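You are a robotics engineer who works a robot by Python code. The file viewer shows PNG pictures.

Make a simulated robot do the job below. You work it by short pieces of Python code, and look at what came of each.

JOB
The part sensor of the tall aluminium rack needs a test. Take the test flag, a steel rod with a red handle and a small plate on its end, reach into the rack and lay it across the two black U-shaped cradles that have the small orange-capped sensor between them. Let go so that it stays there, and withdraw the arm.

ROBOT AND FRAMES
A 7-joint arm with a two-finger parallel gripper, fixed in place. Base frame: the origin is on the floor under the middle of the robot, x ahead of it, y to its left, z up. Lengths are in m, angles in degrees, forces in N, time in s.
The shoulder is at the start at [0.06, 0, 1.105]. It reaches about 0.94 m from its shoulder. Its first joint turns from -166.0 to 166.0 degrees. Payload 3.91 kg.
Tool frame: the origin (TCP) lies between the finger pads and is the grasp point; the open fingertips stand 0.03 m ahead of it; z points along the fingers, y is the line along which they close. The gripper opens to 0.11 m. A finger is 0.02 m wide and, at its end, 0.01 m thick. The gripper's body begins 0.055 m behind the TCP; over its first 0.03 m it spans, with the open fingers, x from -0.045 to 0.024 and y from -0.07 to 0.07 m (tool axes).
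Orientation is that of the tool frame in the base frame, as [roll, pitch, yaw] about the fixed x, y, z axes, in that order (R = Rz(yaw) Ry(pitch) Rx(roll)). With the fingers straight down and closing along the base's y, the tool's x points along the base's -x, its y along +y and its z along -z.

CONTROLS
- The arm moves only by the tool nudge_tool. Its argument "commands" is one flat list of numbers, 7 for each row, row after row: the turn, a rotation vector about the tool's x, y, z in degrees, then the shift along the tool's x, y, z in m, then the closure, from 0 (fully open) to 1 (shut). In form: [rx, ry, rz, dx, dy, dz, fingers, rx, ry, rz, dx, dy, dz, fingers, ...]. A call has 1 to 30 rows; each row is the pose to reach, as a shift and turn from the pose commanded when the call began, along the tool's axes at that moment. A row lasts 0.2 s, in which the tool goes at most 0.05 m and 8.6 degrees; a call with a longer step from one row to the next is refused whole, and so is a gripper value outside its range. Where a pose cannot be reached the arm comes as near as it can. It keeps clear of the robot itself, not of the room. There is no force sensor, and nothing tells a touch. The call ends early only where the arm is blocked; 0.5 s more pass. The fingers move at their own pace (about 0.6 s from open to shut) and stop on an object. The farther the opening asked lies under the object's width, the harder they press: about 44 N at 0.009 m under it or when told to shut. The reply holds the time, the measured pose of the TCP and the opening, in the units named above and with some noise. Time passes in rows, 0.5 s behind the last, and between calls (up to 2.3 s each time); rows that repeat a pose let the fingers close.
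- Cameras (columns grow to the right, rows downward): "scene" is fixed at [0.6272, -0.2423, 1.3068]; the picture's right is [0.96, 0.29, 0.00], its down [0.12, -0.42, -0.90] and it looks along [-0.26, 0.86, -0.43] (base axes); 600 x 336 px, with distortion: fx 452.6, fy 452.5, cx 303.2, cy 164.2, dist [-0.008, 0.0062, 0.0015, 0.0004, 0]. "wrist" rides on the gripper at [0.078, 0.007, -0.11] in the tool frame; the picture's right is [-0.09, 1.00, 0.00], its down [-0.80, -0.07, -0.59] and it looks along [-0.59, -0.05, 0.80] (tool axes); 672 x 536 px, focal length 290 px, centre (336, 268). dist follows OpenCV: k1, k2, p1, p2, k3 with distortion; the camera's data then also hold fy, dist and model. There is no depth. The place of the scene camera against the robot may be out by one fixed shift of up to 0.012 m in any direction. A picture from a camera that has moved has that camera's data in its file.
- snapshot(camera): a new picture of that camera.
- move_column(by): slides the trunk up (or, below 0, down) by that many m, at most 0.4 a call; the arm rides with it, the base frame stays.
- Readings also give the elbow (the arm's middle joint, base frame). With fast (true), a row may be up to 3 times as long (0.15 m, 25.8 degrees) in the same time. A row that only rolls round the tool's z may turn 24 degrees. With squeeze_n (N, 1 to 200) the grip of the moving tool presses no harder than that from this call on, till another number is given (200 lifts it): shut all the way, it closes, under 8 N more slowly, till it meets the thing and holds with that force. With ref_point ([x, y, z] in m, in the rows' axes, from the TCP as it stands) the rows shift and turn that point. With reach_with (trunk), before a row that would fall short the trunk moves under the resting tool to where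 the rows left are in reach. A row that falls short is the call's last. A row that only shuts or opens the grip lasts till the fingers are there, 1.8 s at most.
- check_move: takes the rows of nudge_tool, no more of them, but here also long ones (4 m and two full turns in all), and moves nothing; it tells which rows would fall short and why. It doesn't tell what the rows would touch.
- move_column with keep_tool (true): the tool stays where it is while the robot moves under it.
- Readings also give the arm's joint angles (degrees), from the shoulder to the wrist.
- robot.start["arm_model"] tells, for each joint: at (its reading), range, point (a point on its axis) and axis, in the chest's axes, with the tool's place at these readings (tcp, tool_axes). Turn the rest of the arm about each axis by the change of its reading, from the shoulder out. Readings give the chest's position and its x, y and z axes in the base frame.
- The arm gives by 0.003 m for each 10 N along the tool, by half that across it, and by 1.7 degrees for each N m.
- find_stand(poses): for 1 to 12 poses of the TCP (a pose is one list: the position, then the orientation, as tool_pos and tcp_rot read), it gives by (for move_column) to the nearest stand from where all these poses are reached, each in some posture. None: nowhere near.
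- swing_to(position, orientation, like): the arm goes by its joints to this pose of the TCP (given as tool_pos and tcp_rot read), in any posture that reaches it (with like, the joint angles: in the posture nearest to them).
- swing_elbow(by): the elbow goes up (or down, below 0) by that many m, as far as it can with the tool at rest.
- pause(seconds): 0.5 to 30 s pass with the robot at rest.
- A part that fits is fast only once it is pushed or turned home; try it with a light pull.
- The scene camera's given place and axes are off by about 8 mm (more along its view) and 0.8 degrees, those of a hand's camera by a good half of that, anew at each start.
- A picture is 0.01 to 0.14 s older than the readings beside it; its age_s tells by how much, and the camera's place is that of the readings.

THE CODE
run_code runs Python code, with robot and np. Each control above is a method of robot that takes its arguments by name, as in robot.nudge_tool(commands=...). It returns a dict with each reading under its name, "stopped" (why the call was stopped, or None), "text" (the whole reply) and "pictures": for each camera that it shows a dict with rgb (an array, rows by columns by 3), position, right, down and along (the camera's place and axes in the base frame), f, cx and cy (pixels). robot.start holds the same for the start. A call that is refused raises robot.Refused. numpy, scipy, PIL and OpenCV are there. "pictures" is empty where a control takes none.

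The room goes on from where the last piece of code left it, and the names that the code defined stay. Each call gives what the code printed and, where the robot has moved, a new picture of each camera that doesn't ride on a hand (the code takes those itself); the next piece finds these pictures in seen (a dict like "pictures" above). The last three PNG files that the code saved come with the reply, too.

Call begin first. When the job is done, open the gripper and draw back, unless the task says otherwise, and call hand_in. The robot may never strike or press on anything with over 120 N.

Request:
begin()

```text
The code runs in /workdir/runs/start0.
time: 0.0
tool_pos: [0.2737, 0.4021, 1.1317]
tcp_rot: [179.9, -0.1, -179.9]
grip_width: 0.11
joint angles: [-41.7, 14.9, 24.1, 103.7, -6.7, 62.8, 68.2]
elbow: [0.1478, 0.097, 1.4641]
trunk travel left (down, up): [-0.55, 0.06]
chest position: [-0.0007, -0.0004, 1.1057]
chest axes: [[1.0, 0.0002, 0.0], [-0.0002, 1.0, -0.0002], [0.0, 0.0002, 1.0]]
at 0 s; pictures: scene
```

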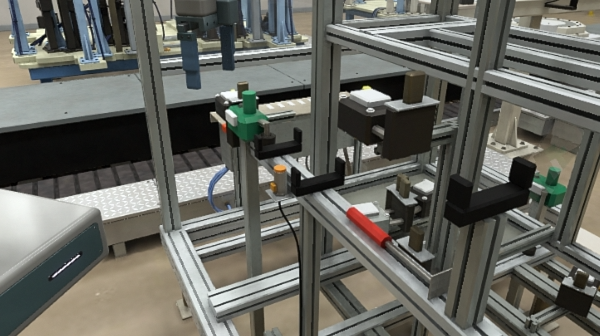

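```python
from PIL import Image
import cv2
print({k:v for k,v in robot.start.items() if k not in('pictures',)})
r=robot.snapshot(camera='wrist')
p=r['pictures']['wrist']
print({k:v for k,v in p.items() if k!='rgb'})
Image.fromarray(p['rgb']).resize((1344,1072),Image.LANCZOS).save('w.png')
s=robot.start['pictures']['scene']
print({k:v for k,v in s.items() if k!='rgb'})
Image.fromarray(s['rgb']).resize((1800,1008),Image.LANCZOS).save('s.png')
```

```text
{'stopped': None, 'text': 'time: 0.0\ntool_pos: [0.2737, 0.4021, 1.1317]\ntcp_rot: [179.9, -0.1, -179.9]\ngrip_width: 0.11\njoint angles: [-41.7, 14.9, 24.1, 103.7, -6.7, 62.8, 68.2]\nelbow: [0.1478, 0.097, 1.4641]\ntrunk travel left (down, up): [-0.55, 0.06]\nchest position: [-0.0007, -0.0004, 1.1057]\nchest axes: [[1.0, 0.0002, 0.0], [-0.0002, 1.0, -0.0002], [0.0, 0.0002, 1.0]]', 'time': 0.0, 'tool_pos': [0.2737, 0.4021, 1.1317], 'tcp_rot': [179.9, -0.1, -179.9], 'grip_width': 0.11, 'joint angles': [-41.7, 14.9, 24.1, 103.7, -6.7, 62.8, 68.2], 'elbow': [0.1478, 0.097, 1.4641], 'trunk travel left (down, up)': [-0.55, 0.06], 'chest position': [-0.0007, -0.0004, 1.1057], 'chest axes': [[1.0, 0.0002, 0.0], [-0.0002, 1.0, -0.0002], [0.0, 0.0002, 1.0]], 'arm_model': {'at': [-41.75, 14.89, 24.06, 103.69, -6.74, 62.81, 68.2], 'range': [[-164.0, 164.0], [-84.0, 118.0], [-147.0, 147.0], [2.0, 147.0], [-164.0, 164.0], [-115.0, 115.0], [-172.0, 172.0]], 'point': [[0.06, -0.0002, -0.1599], [0.06, -0.0002, 0.0001], [0.0818, 0.0193, 0.1102], [0.1474, 0.0984, 0.3585], [0.195, 0.2052, 0.3407], [0.2737, 0.4018, 0.2321], [0.2736, 0.4018, 0.1621]], 'axis': [[0.0, 0.0002, -1.0], [-0.6659, 0.7461, 0.0001], [0.1917, 0.1709, 0.9665], [-0.902, 0.4189, 0.1048], [0.3306, 0.826, -0.4565], [-0.9283, 0.3717, 0.0003], [-0.0001, 0.0006, -1.0]], 'slides':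 [False, False, False, False, False, False, False], 'tcp': [0.2736, 0.4019, 0.0271], 'tool_axes': [[-1.0, 0.0003, 0.0001], [0.0003, 1.0, 0.0006], [-0.0001, 0.0006, -1.0]]}}
{'position': array([0.1949, 0.4087, 1.242 ]), 'right': array([8.840e-02, 9.961e-01, 4.000e-04]), 'down': array([ 0.8013, -0.0714,  0.5939]), 'along': array([ 0.5917, -0.0522, -0.8045]), 'f': 290.1, 'cx': 336.0, 'cy': 268.0, 'age_s': 0.031}
{'position': array([ 0.6272, -0.2423,  1.3068]), 'right': array([0.9585, 0.2852, 0.    ]), 'down': array([ 0.1236, -0.4153, -0.9012]), 'along': array([-0.257 ,  0.8638, -0.4333]), 'f': 452.6, 'cx': 303.2, 'cy': 164.2, 'fy': 452.5, 'dist': array([-0.008 ,  0.0062,  0.0015,  0.0004,  0.    ]), 'model': 'radial', 'age_s': 0.104}
at 0 s; pictures: w.png, s.png
```

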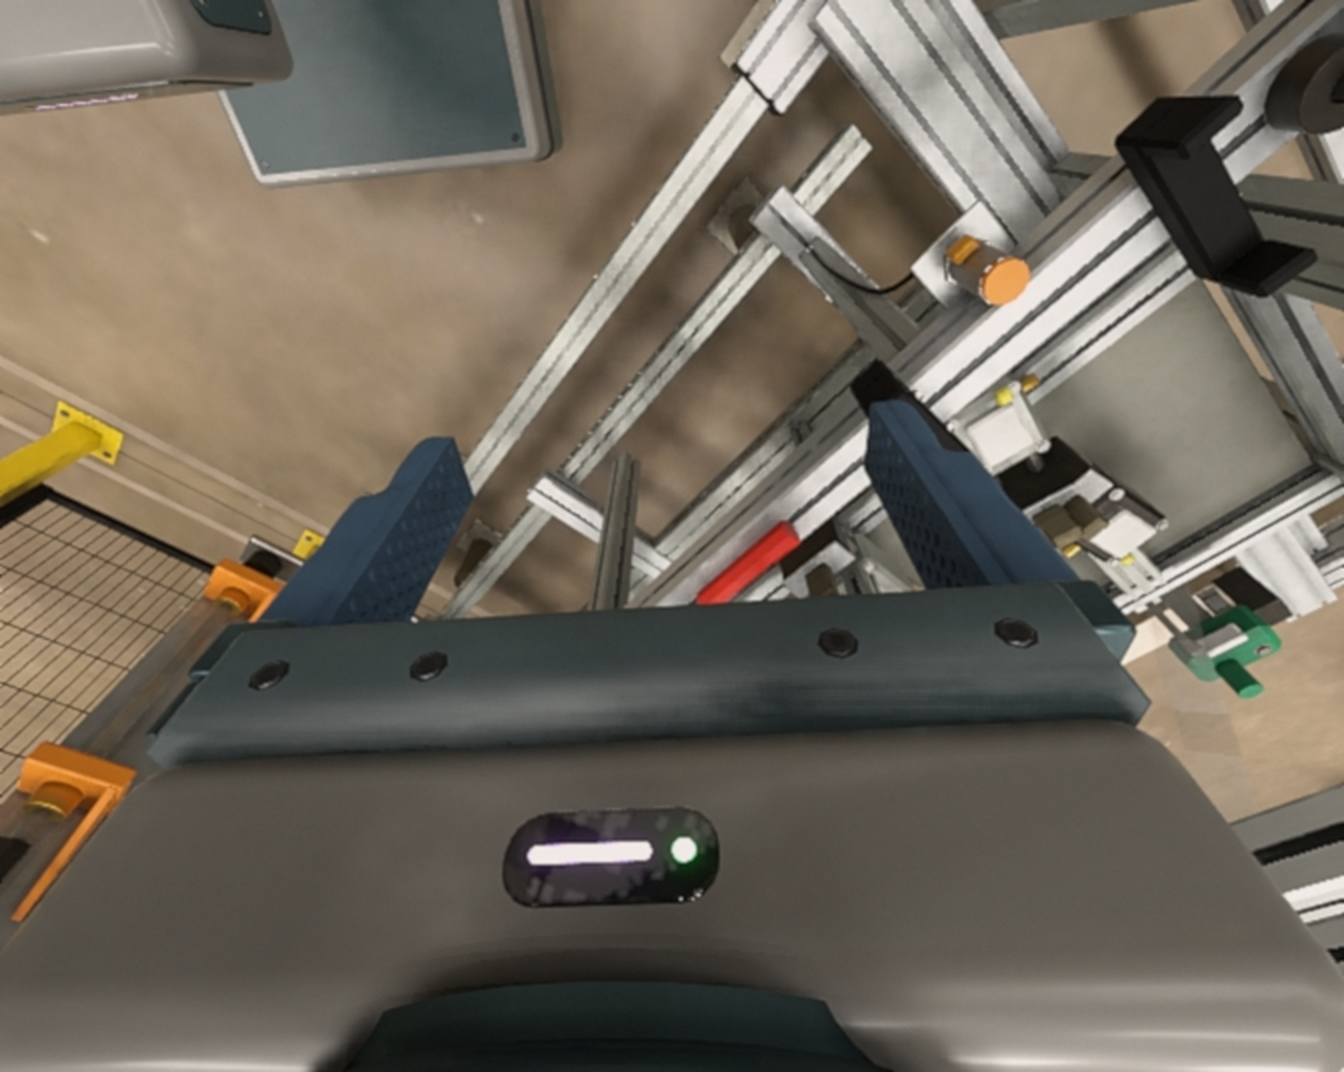

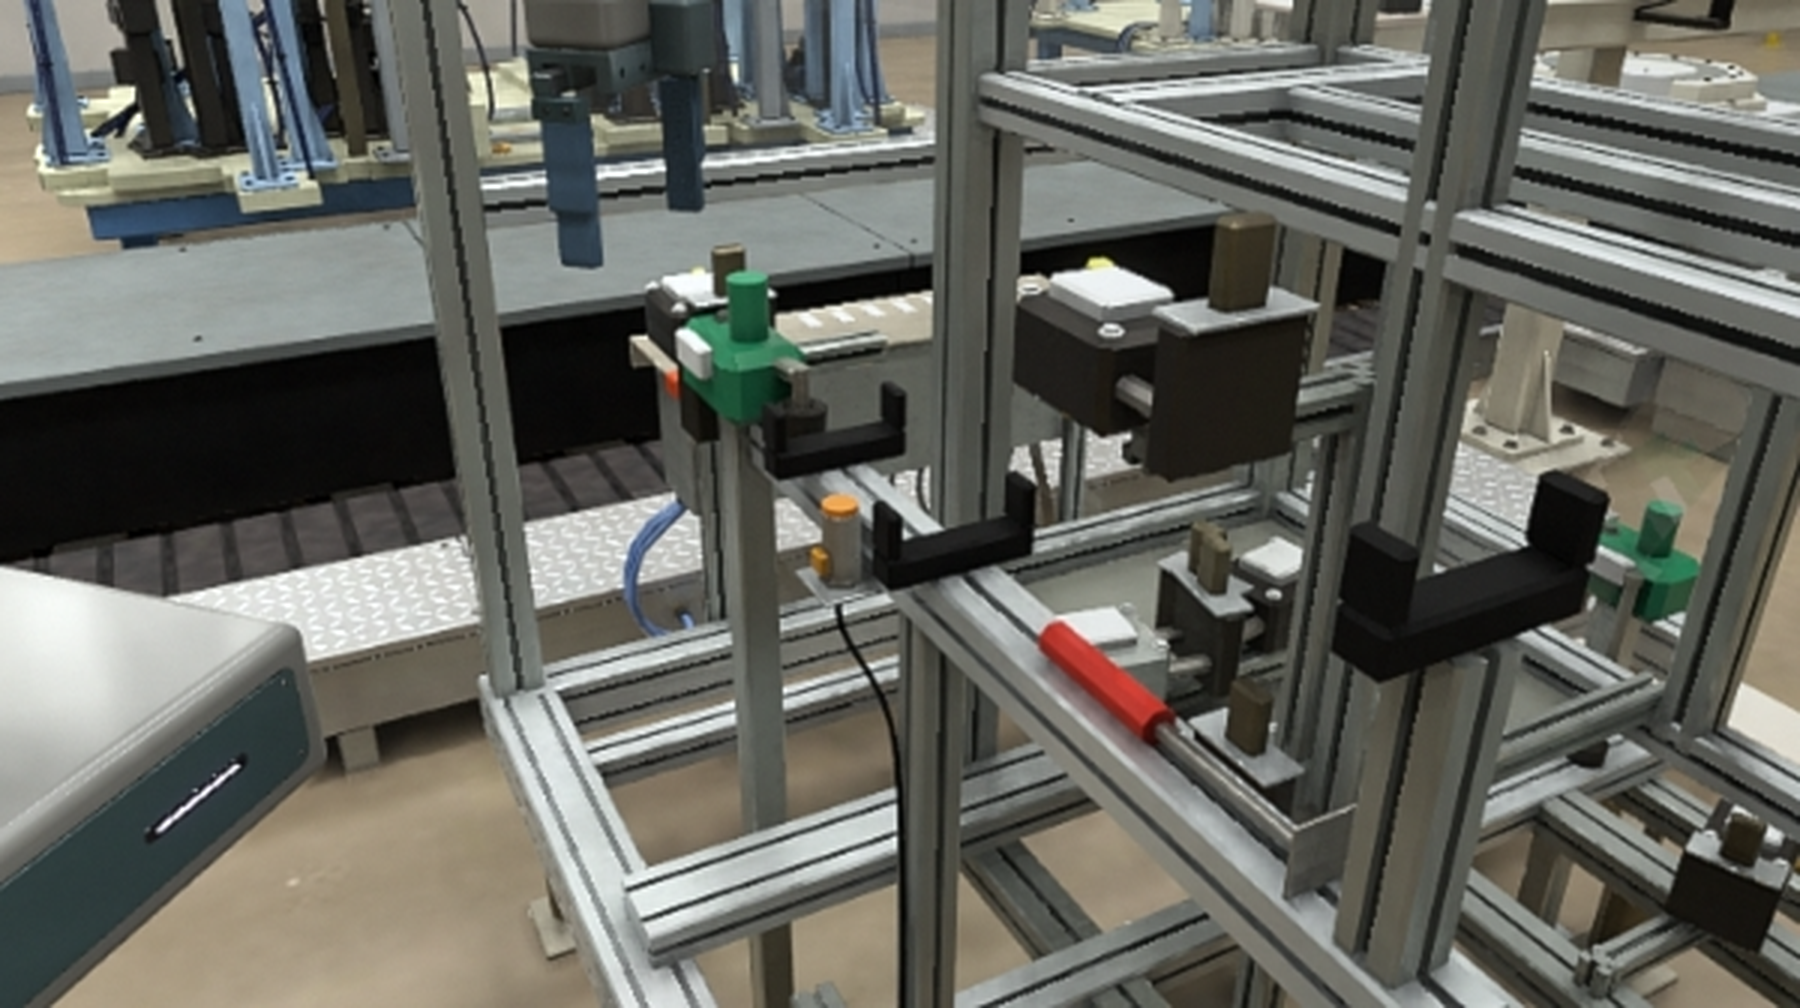

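```python
from scipy.spatial.transform import Rotation as Rot
def ray(p,uv):
    u,v=uv
    if 'dist' in p and p['dist'] is not None:
        K=np.array([[p['f'],0,p['cx']],[0,p.get('fy',p['f']),p['cy']],[0,0,1]])
        x,y=cv2.undistortPoints(np.array([[[u,v]]],float),K,np.array(p['dist'],float))[0,0]
    else:
        x=(u-p['cx'])/p['f'];y=(v-p['cy'])/p['f']
    d=x*np.array(p['right'])+y*np.array(p['down'])+np.array(p['along'])
    return np.array(p['position']),d/np.linalg.norm(d)
def tri(*obs):
    A=np.zeros((3,3));b=np.zeros(3);rs=[]
    for p,uv in obs:
        o,d=ray(p,uv);M=np.eye(3)-np.outer(d,d);A+=M;b+=M@o;rs.append((o,M))
    X=np.linalg.solve(A,b)
    return X.round(4),[round(float(np.linalg.norm(M@(X-o))),4) for o,M in rs]
def proj(p,X):
    d=np.array(X)-p['position']
    z=d@p['along'];x=d@p['right']/z;y=d@p['down']/z
    if 'dist' in p and p['dist'] is not None:
        k1,k2,p1,p2,k3=p['dist'];r2=x*x+y*y;g=1+k1*r2+k2*r2*r2
        x,y=x*g+2*p1*x*y+p2*(r2+2*x*x),y*g+p1*(r2+2*y*y)+2*p2*x*y
    return np.array([p['cx']+p['f']*x,p['cy']+p.get('fy',p['f'])*y])
def onz(p,uv,z):
    o,d=ray(p,uv);return (o+d*(z-o[2])/d[2]).round(4)
W0=p;S0=s
def w2(u,v,k=2): return ((u+.5)/k-.5,(v+.5)/k-.5)
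print('sensor',tri((W0,w2(1003,280)),(S0,w2(840,505,3))))
print('handle end',tri((W0,w2(790,533)),(S0,w2(1052,635,3))))
print('far cradle L top',tri((W0,w2(1180,115)),(S0,w2(775,412,3))))
print('far cradle R top',tri((W0,w2(1285,268)),(S0,w2(893,388,3))))
print('near cradle L top',tri((W0,w2(872,380)),(S0,w2(886,510,3))))
print('finger tips',proj(S0,[0.2737,0.4021-.06,1.1017])*3,proj(S0,[0.2737,0.4021+.06,1.1017])*3)
```

```text
sensor (array([0.3082, 0.6153, 0.8527]), [0.0096, 0.0096])
handle end (array([0.4979, 0.4862, 0.8485]), [0.0077, 0.0077])
far cradle L top (array([0.2319, 0.6644, 0.8972]), [0.0161, 0.0161])
far cradle R top (array([0.3062, 0.7559, 0.8915]), [0.0113, 0.0113])
near cradle L top (array([0.3617, 0.5342, 0.8889]), [0.0193, 0.0193])
finger tips [568.59572683 291.62979237] [672.30771522 232.30882536]
at 0 s; pictures: none, as the robot has not moved
```

```python
from scipy.spatial.transform import Slerp
ST={'pos':np.array(robot.start['tool_pos']),'R':Rot.from_euler('xyz',robot.start['tcp_rot'],degrees=True),'g':0.0}
def upd(r):
    ST['pos']=np.array(r['tool_pos']);ST['R']=Rot.from_euler('xyz',r['tcp_rot'],degrees=True);ST['r']=r
def show(r):
    print('t',r['time'],'pos',r['tool_pos'],'rot',r['tcp_rot'],'w',r['grip_width'],'J',r['joint angles'],'elb',r['elbow'],'stopped',r['stopped'])
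def rows_to(pos,R,g=None,step=0.03,ang=6,hold=1):
    if g is None:g=ST['g']
    p0,R0=ST['pos'],ST['R']
    dp=R0.inv().apply(np.array(pos)-p0);rv=(R0.inv()*R).as_rotvec(degrees=True)
    n=max(1,int(np.ceil(max(np.linalg.norm(dp)/step,np.linalg.norm(rv)/ang))))
    rows=[list(rv*i/n)+list(dp*i/n)+[g] for i in range(1,n+1)]
    rows+= [rows[-1]]*hold
    return rows
def flat(rows): return [float(x) for r in rows for x in r]
def check(pos,R):
    r=robot.check_move(commands=flat(rows_to(pos,R,step=0.05,ang=8.5,hold=0)));print(r['text']);return r
def move(pos=None,R=None,g=None,step=0.03,ang=6,hold=1,**kw):
    if pos is None:pos=ST['pos']
    if R is None:R=ST['R']
    if g is not None: ST['g']=g
    pos=np.array(pos,float)
    while True:
        rows=rows_to(pos,R,None,step,ang,hold)
        last=len(rows)<=30
        r=robot.nudge_tool(commands=flat(rows[:30]),**kw);upd(r)
        if r['stopped'] or last:break
    show(r)
    if r['stopped']:print(r['text'])
    return r
def Rdown(az,tilt=0):
    # az: azimuth the camera looks toward (tool -x); tilt: fingers lean toward az
    return Rot.from_euler('z',az,degrees=True)*Rot.from_euler('y',-tilt,degrees=True)*Rot.from_matrix(np.diag([-1.,1,-1]))
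PICS={}
def snap(name,cam='wrist',k=2,save=True):
    r=robot.snapshot(camera=cam);p=r['pictures'][cam];p['tcp']=ST['pos'].copy();p['R']=ST['R'];PICS[name]=p
    if save:
        im=Image.fromarray(p['rgb']);im.resize((im.width*k,im.height*k),Image.LANCZOS).save(name+'.png')
    return p
move(R=Rdown(50))
snap('a1')
check([0.25,0.37,1.15],Rdown(50,35))
```

```text
t 2.2 pos [0.2746, 0.4025, 1.1315] rot [-180.0, 0.0, -130.2] w 0.11 J [-35.6, 15.8, 31.6, 103.6, -9.2, 63.1, 20.6] elb [0.1595, 0.0954, 1.4631] stopped None
every row is in reach
at 2 s; pictures: scene, a1.png
```

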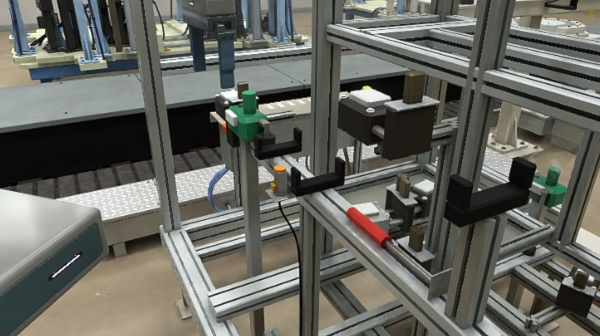

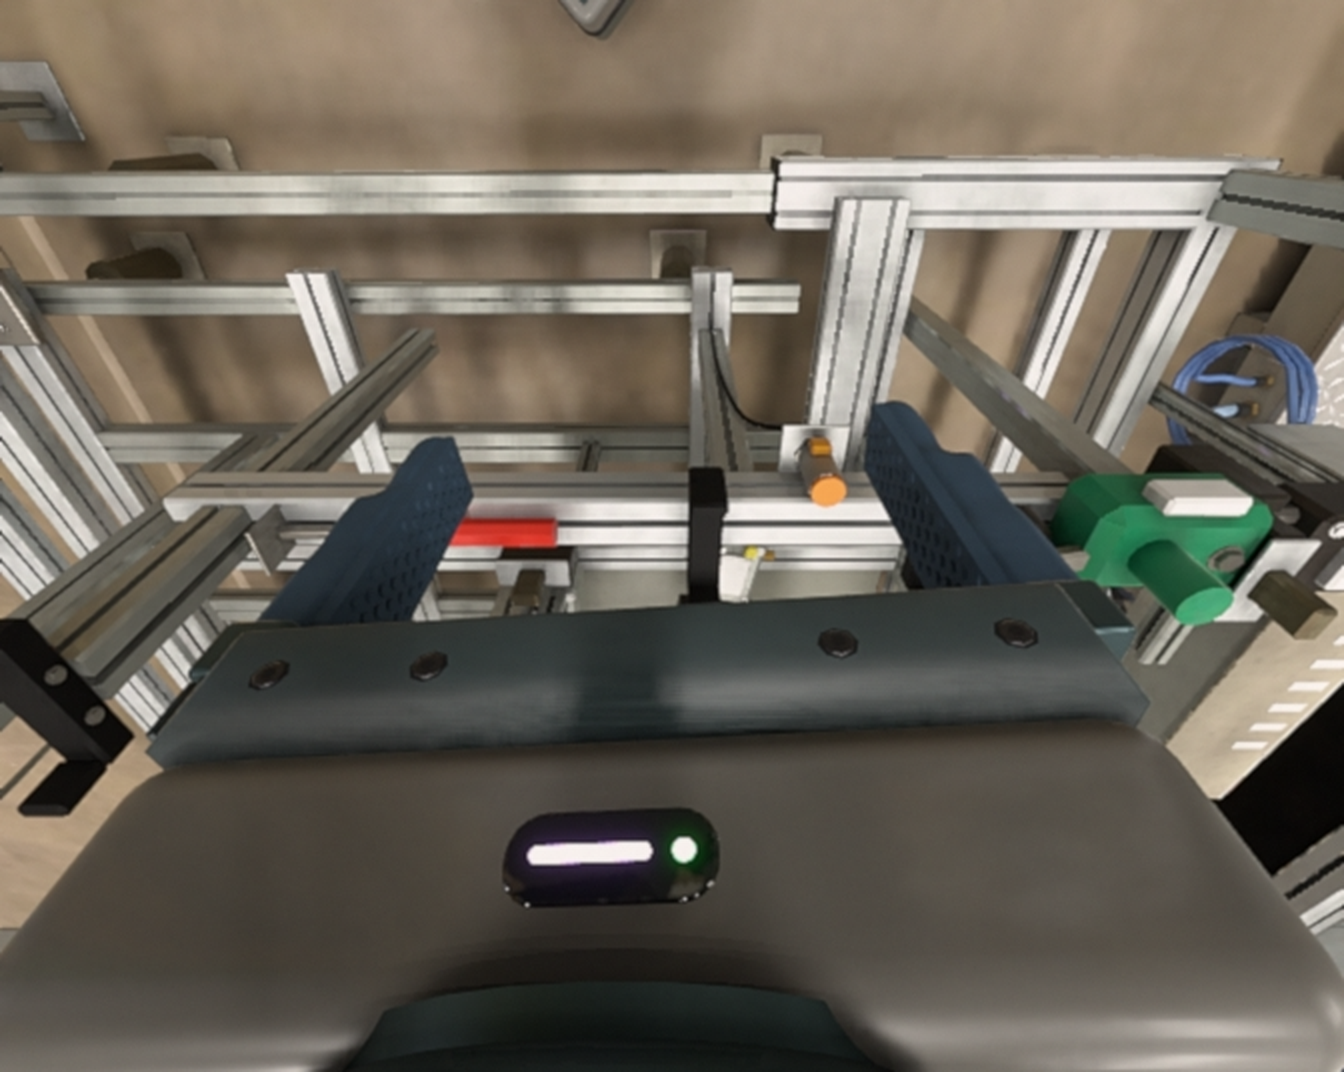

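```python
move([0.26,0.39,1.14],Rdown(45,35))
snap('a2')
move([0.26,0.39,1.18],Rdown(45,70))
snap('a3')
```

```text
t 3.9 pos [0.2587, 0.3888, 1.1395] rot [179.8, 34.7, -135.1] w 0.11 J [-36.8, -2.5, 31.7, 128.7, -30.6, 24.0, 48.7] elb [0.0579, 0.0249, 1.4872] stopped None
t 5.5 pos [0.2598, 0.3911, 1.1804] rot [-179.2, 70.3, -134.4] w 0.11 J [-30.3, -7.6, 43.3, 143.9, -131.4, 33.9, 152.1] elb [0.0286, 0.01, 1.4838] stopped None
at 6 s; pictures: scene, a2.png, a3.png
```

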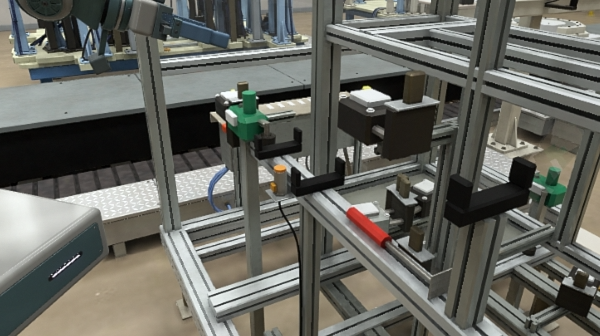

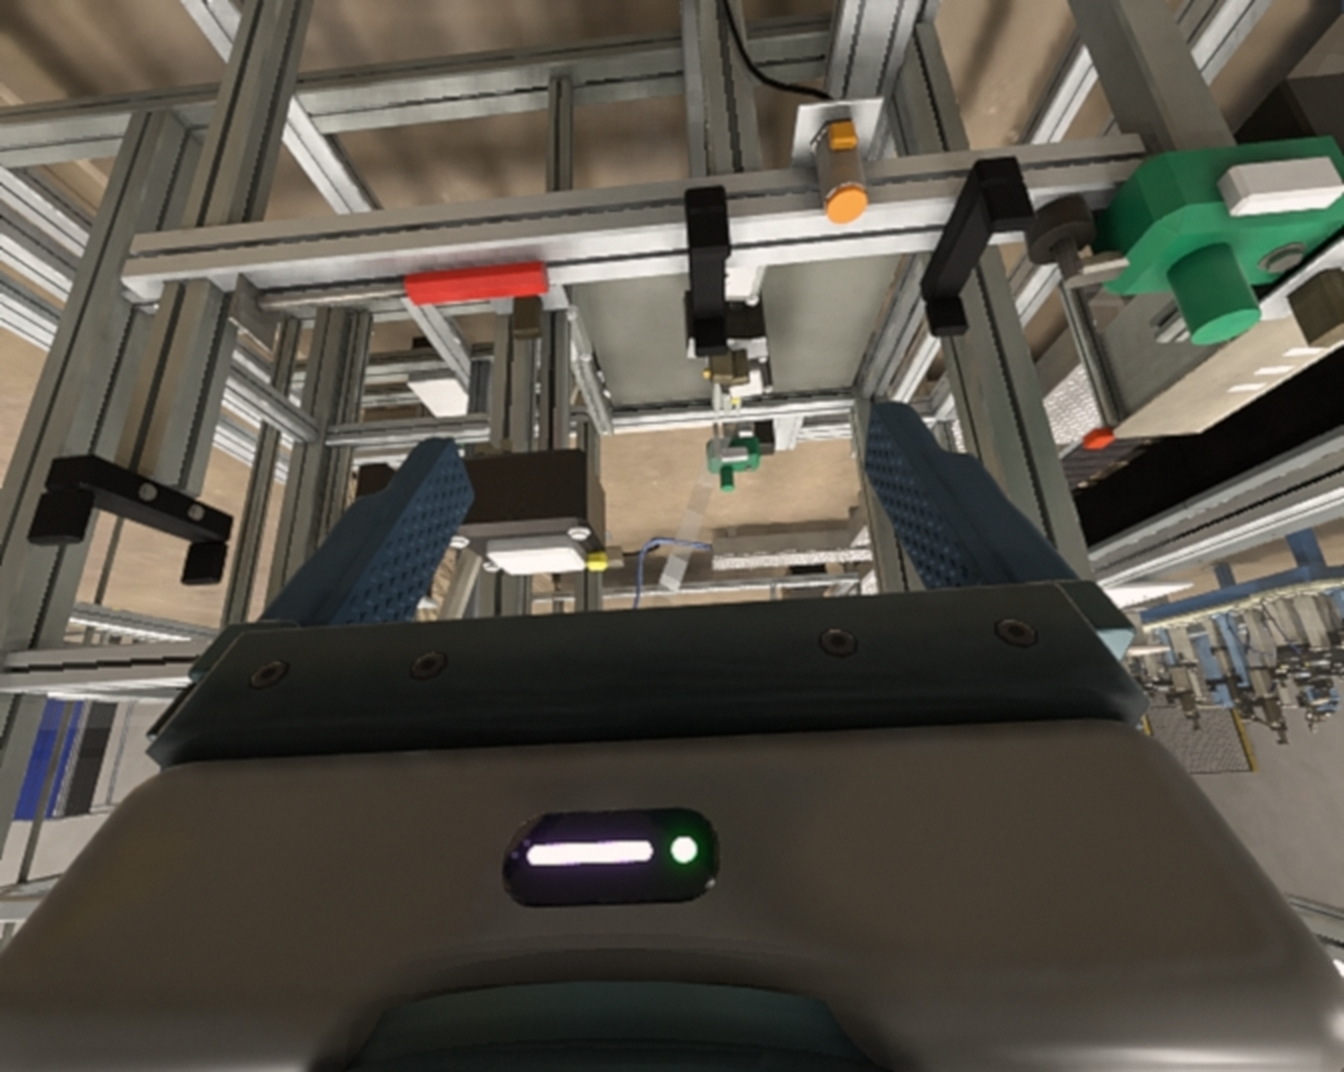

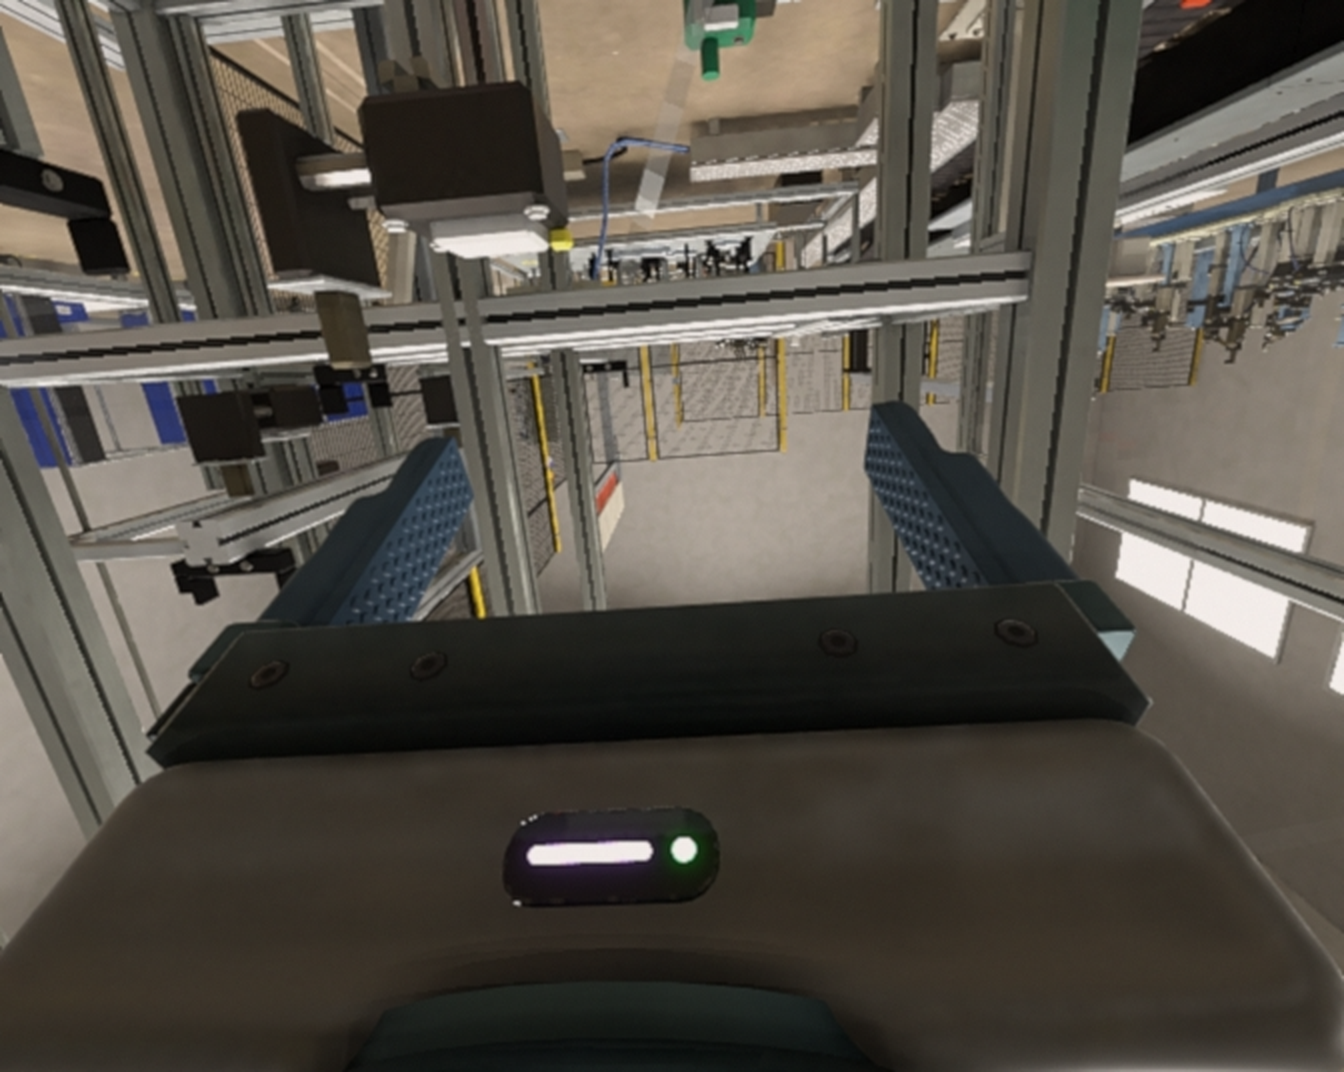

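```python
move([0.26,0.39,1.14],Rdown(45,30))
move([0.36,0.33,1.12],Rdown(45,30))
snap('a4')
move([0.22,0.48,1.12],Rdown(45,30))
snap('a5')
for n in['a1','a2','a4','a5']:print(n,PICS[n]['position'])
```

```text
t 7.6 pos [0.2591, 0.3912, 1.1412] rot [-179.7, 29.9, -134.7] w 0.11 J [-37.0, -0.8, 31.0, 125.2, -22.9, 29.6, 40.5] elb [0.069, 0.0325, 1.4841] stopped None
t 9.1 pos [0.3591, 0.3321, 1.121] rot [179.7, 30.3, -135.2] w 0.11 J [-27.6, 1.2, 21.1, 127.0, -5.3, 21.7, 8.0] elb [0.0903, 0.0307, 1.4845] stopped None
t 11.1 pos [0.2244, 0.4761, 1.1173] rot [-179.7, 30.1, -134.9] w 0.11 J [-52.6, 12.2, 28.0, 115.1, -40.7, 35.1, 63.8] elb [0.115, 0.0974, 1.4687] stopped None
a1 [0.2194 0.3469 1.241 ]
a2 [0.1644 0.3037 1.185 ]
a4 [0.2704 0.2487 1.1781]
a5 [0.1321 0.3933 1.1749]
at 11 s; pictures: scene, a4.png, a5.png
```

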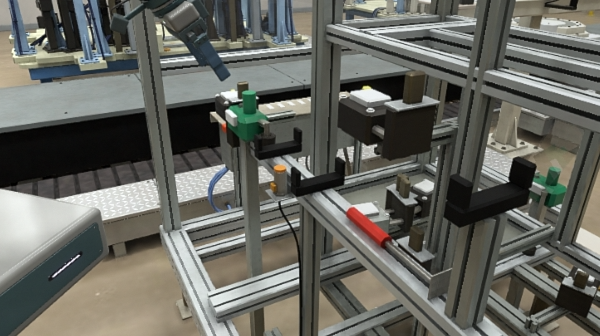

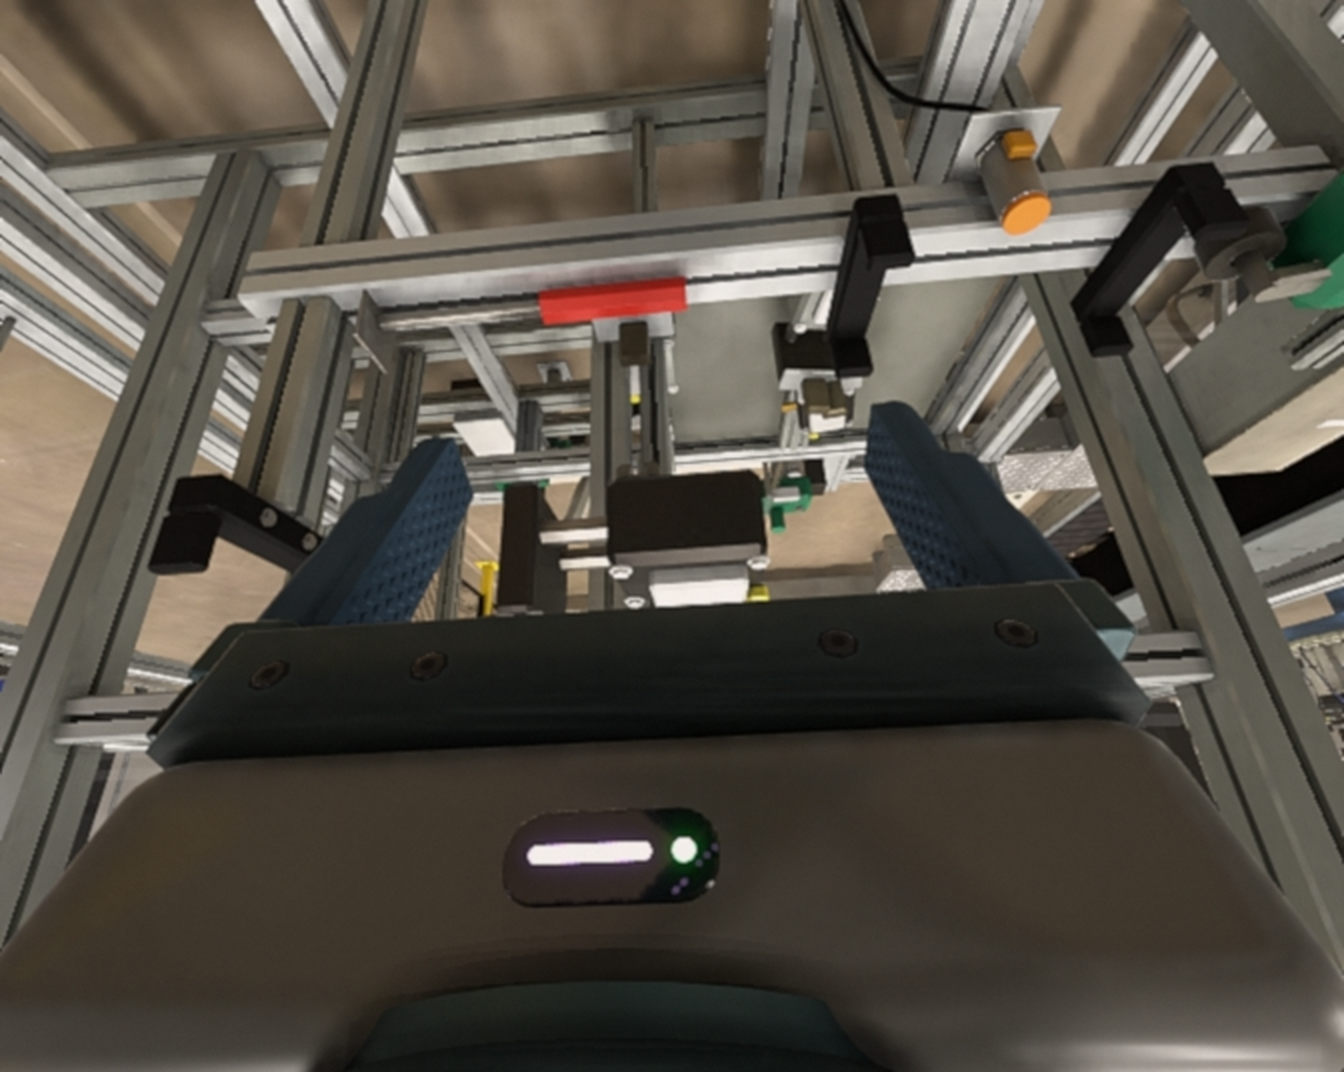

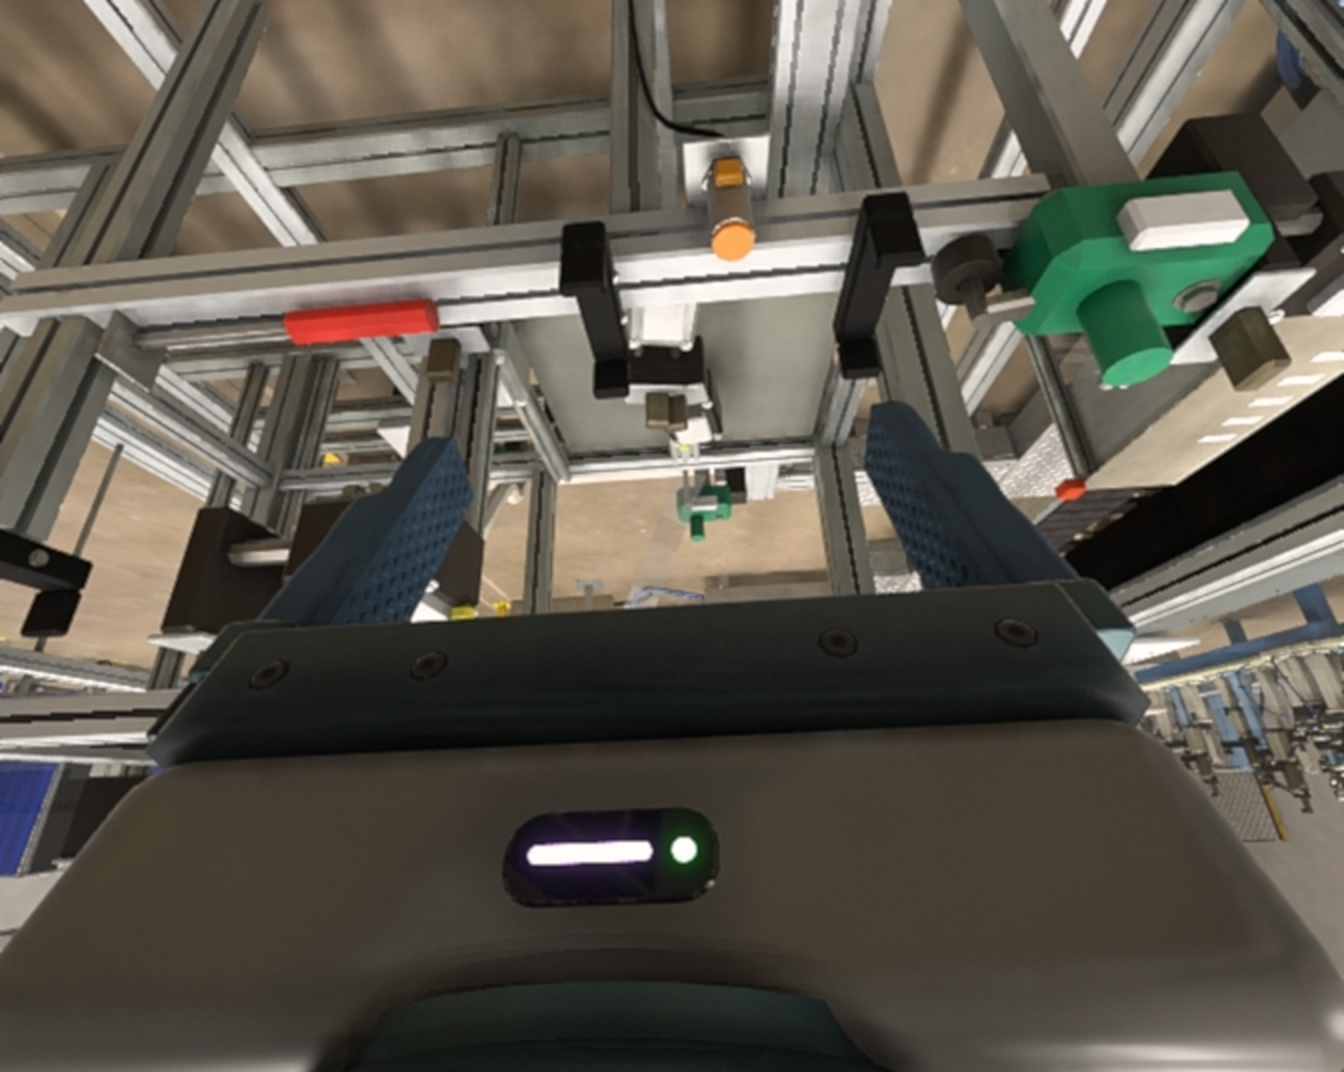

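```python
from PIL import ImageDraw
def crop(name,box,k=6,out=None,grid=10,marks=None):
    p=PICS[name] if isinstance(name,str) else name
    x0,y0,x1,y1=box
    im=Image.fromarray(p['rgb'][y0:y1,x0:x1]).resize(((x1-x0)*k,(y1-y0)*k),Image.BICUBIC)
    a=np.array(im).astype(float)/255;a=(a**0.7*255).astype(np.uint8);im=Image.fromarray(a)
    d=ImageDraw.Draw(im)
    if grid:
        for x in range((x0//grid+1)*grid,x1,grid):
            X=(x-x0+.5)*k;d.line([X,0,X,8],fill='yellow');d.text((X-8,9),str(x),fill='cyan')
        for y in range((y0//grid+1)*grid,y1,grid):
            Y=(y-y0+.5)*k;d.line([0,Y,8,Y],fill='yellow');d.text((10,Y-5),str(y),fill='cyan')
    if marks is not None:
        for X in marks:
            u,v=proj(p,X);u=(u-x0+.5)*k;v=(v-y0+.5)*k
            d.ellipse([u-3,v-3,u+3,v+3],outline='lime')
    if out: im.save(out)
    return im
def cp(box,k,x,y): return (box[0]+(x+.5)/k-.5,box[1]+(y+.5)/k-.5)
A1,A2,A4,A5=[PICS[n] for n in['a1','a2','a4','a5']]
U=np.array([-np.sqrt(.5),np.sqrt(.5),0]);N=np.array([np.sqrt(.5),np.sqrt(.5),0])
def rk(X):return np.array([X@U,X@N,X[2]]).round(4)
def T(name,*o):
    X,res=tri(*[(p,w2(*uv)) for p,uv in o]);print(name,X,'rack',rk(X),res);return X
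sens=T('sensor',(W0,(1003,280)),(A1,(827,490)),(A2,(846,203)),(A4,(1025,213)),(A5,(732,240)))
T('handle far end',(A1,(556,532)),(A2,(546,277)),(A4,(685,294)),(A5,(437,315)))
T('handle near end',(A2,(408,290)),(A4,(541,308)),(A5,(288,328)))
T('rod end',(A2,(262,300)),(A4,(382,322)),(A5,(140,340)))
T('nearcr front top',(A2,(709,238)),(A4,(889,252)),(A5,(583,283)))
T('nearcr back top',(A2,(711,349)),(A4,(853,371)),(A5,(611,392)))
T('farcr front top',(A2,(1011,222)),(A4,(1222,238)),(A5,(899,254)))
T('farcr back top',(A2,(949,329)),(A4,(1111,349)),(A5,(860,372)))
T('green top',(A1,(1203,603)),(A2,(1225,325)),(A5,(1137,365)))
T('3rd cradle front top',(A2,(55,537)),(A4,(177,566)))
T('3rd cradle back top',(A2,(201,579)),(A5,(44,630)))
T('black block corner',(A2,(579,533)),(A4,(758,563)),(PICS['a3'],(536,212)))
T('black block corner2',(A2,(459,542)),(A4,(620,572)),(PICS['a3'],(396,226)))
T('upper beam end',(A4,(1212,676)),(PICS['a3'],(1028,298)))
crop('a4',(160,120,360,200),7,'c1.png')
crop('a5',(260,60,510,210),6,'c2.png')
crop(S0,(240,110,480,310),6,'c3.png')
```

```text
sensor [0.3083 0.6159 0.8362] rack [0.2175 0.6535 0.8362] [0.0039, 0.0017, 0.0005, 0.0027, 0.0008]
handle far end [0.5065 0.4882 0.828 ] rack [-0.0129  0.7034  0.828 ] [0.0027, 0.0003, 0.0025, 0.0013]
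handle near end [0.578  0.404  0.8383] rack [-0.123   0.6944  0.8383] [0.0014, 0.002, 0.001]
rod end [0.6736 0.3174 0.8299] rack [-0.2519  0.7007  0.8299] [0.0027, 0.0026, 0.0011]
nearcr front top [0.3727 0.5392 0.8699] rack [0.1177 0.6448 0.8699] [0.0041, 0.002, 0.0021]
nearcr back top [0.4505 0.6164 0.8756] rack [0.1173 0.7544 0.8756] [0.0017, 0.0018, 0.0006]
farcr front top [0.2305 0.6747 0.8836] rack [0.3141 0.6401 0.8836] [0.0027, 0.0063, 0.0037]
farcr back top [0.3077 0.7555 0.878 ] rack [0.3166 0.7518 0.878 ] [0.0014, 0.0019, 0.0006]
green top [0.1565 0.8019 0.9463] rack [0.4564 0.6777 0.9463] [0.0006, 0.0002, 0.0007]
3rd cradle front top [0.6895 0.2412 1.0461] rack [-0.317   0.6581  1.0461] [0.0017, 0.0017]
3rd cradle back top [0.7418 0.3192 1.0501] rack [-0.2988  0.7502  1.0501] [0.0001, 0.0001]
black block corner [0.4782 0.5031 1.0567] rack [0.0176 0.6939 1.0567] [0.0021, 0.0015, 0.0009]
black block corner2 [0.5391 0.4463 1.0558] rack [-0.0656  0.6968  1.0558] [0.0021, 0.0009, 0.0015]
upper beam end [0.3452 0.9062 1.1153] rack [0.3967 0.8849 1.1153] [0.0006, 0.0006]
at 11 s; pictures: c1.png, c2.png, c3.png
```

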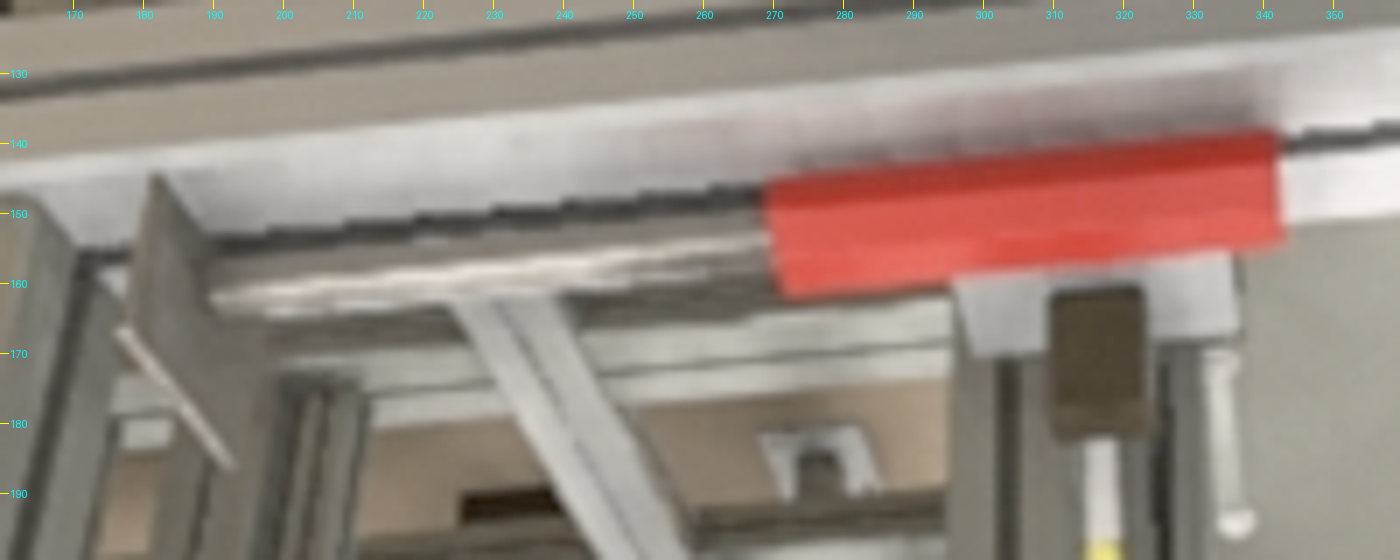

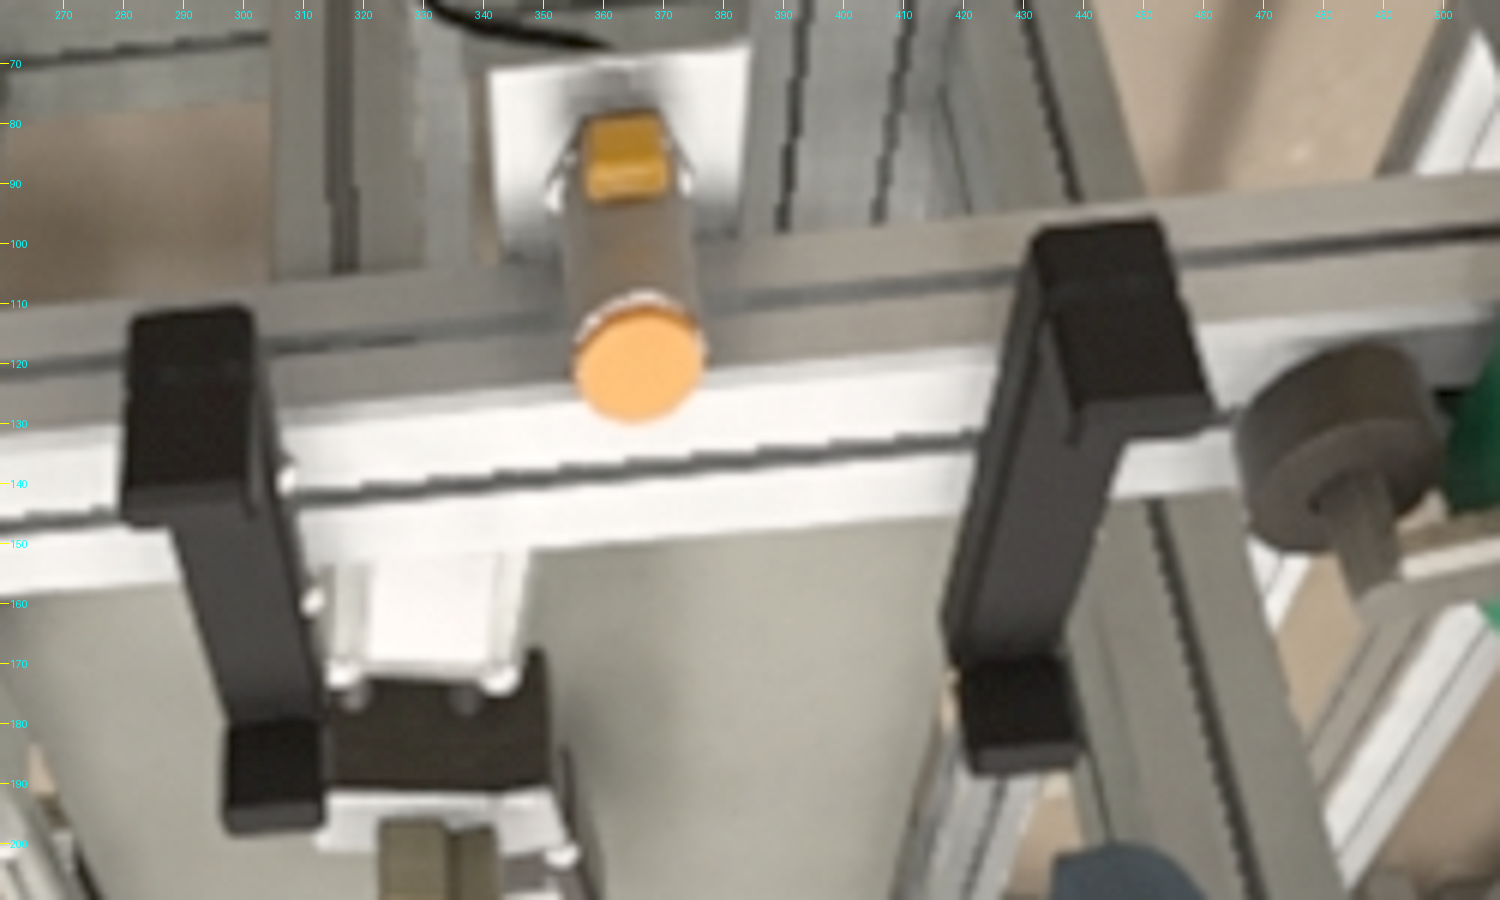

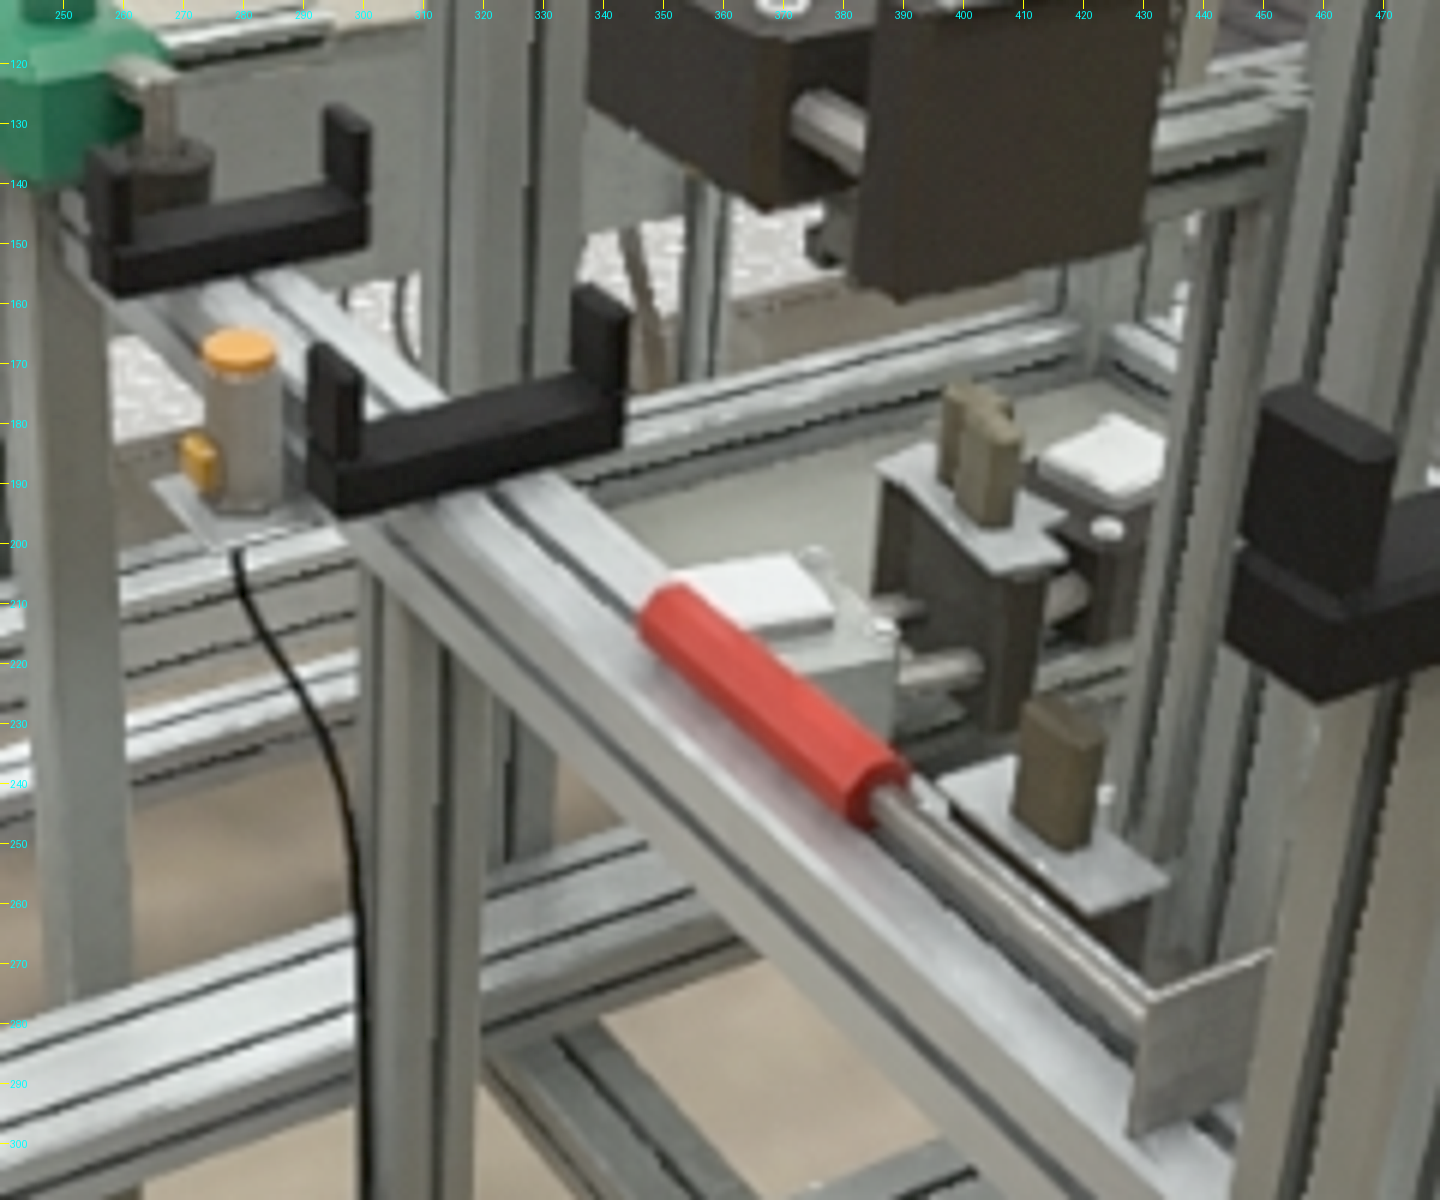

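```python
def P(u,n,z): return u*U+n*N+np.array([0,0,z])
def Rg(az,ln=0,lu=0):
    return Rot.from_rotvec(-U*ln,degrees=True)*Rot.from_rotvec(N*lu,degrees=True)*Rdown(az)
print(rk(ST['pos']))
check(P(0.05,0.52,0.98),Rdown(45,40))
move(P(0.05,0.52,0.98),Rdown(45,40));snap('b1')
move(P(-0.10,0.52,0.98),Rdown(45,40));snap('b2')
```

```text
[0.178  0.4953 1.1173]
every row is in reach
t 13.1 pos [0.3277, 0.4031, 0.9804] rot [180.0, 39.7, -134.9] w 0.11 J [-46.0, 23.1, 16.3, 133.7, -134.8, 21.4, 145.1] elb [0.1814, 0.1389, 1.4417] stopped None
t 15.0 pos [0.4388, 0.2964, 0.9784] rot [179.5, 39.9, -135.3] w 0.11 J [4.4, 29.9, 45.6, 134.6, -146.9, 19.7, 129.2] elb [0.2751, 0.0119, 1.4215] stopped None
at 15 s; pictures: scene, b1.png, b2.png
```

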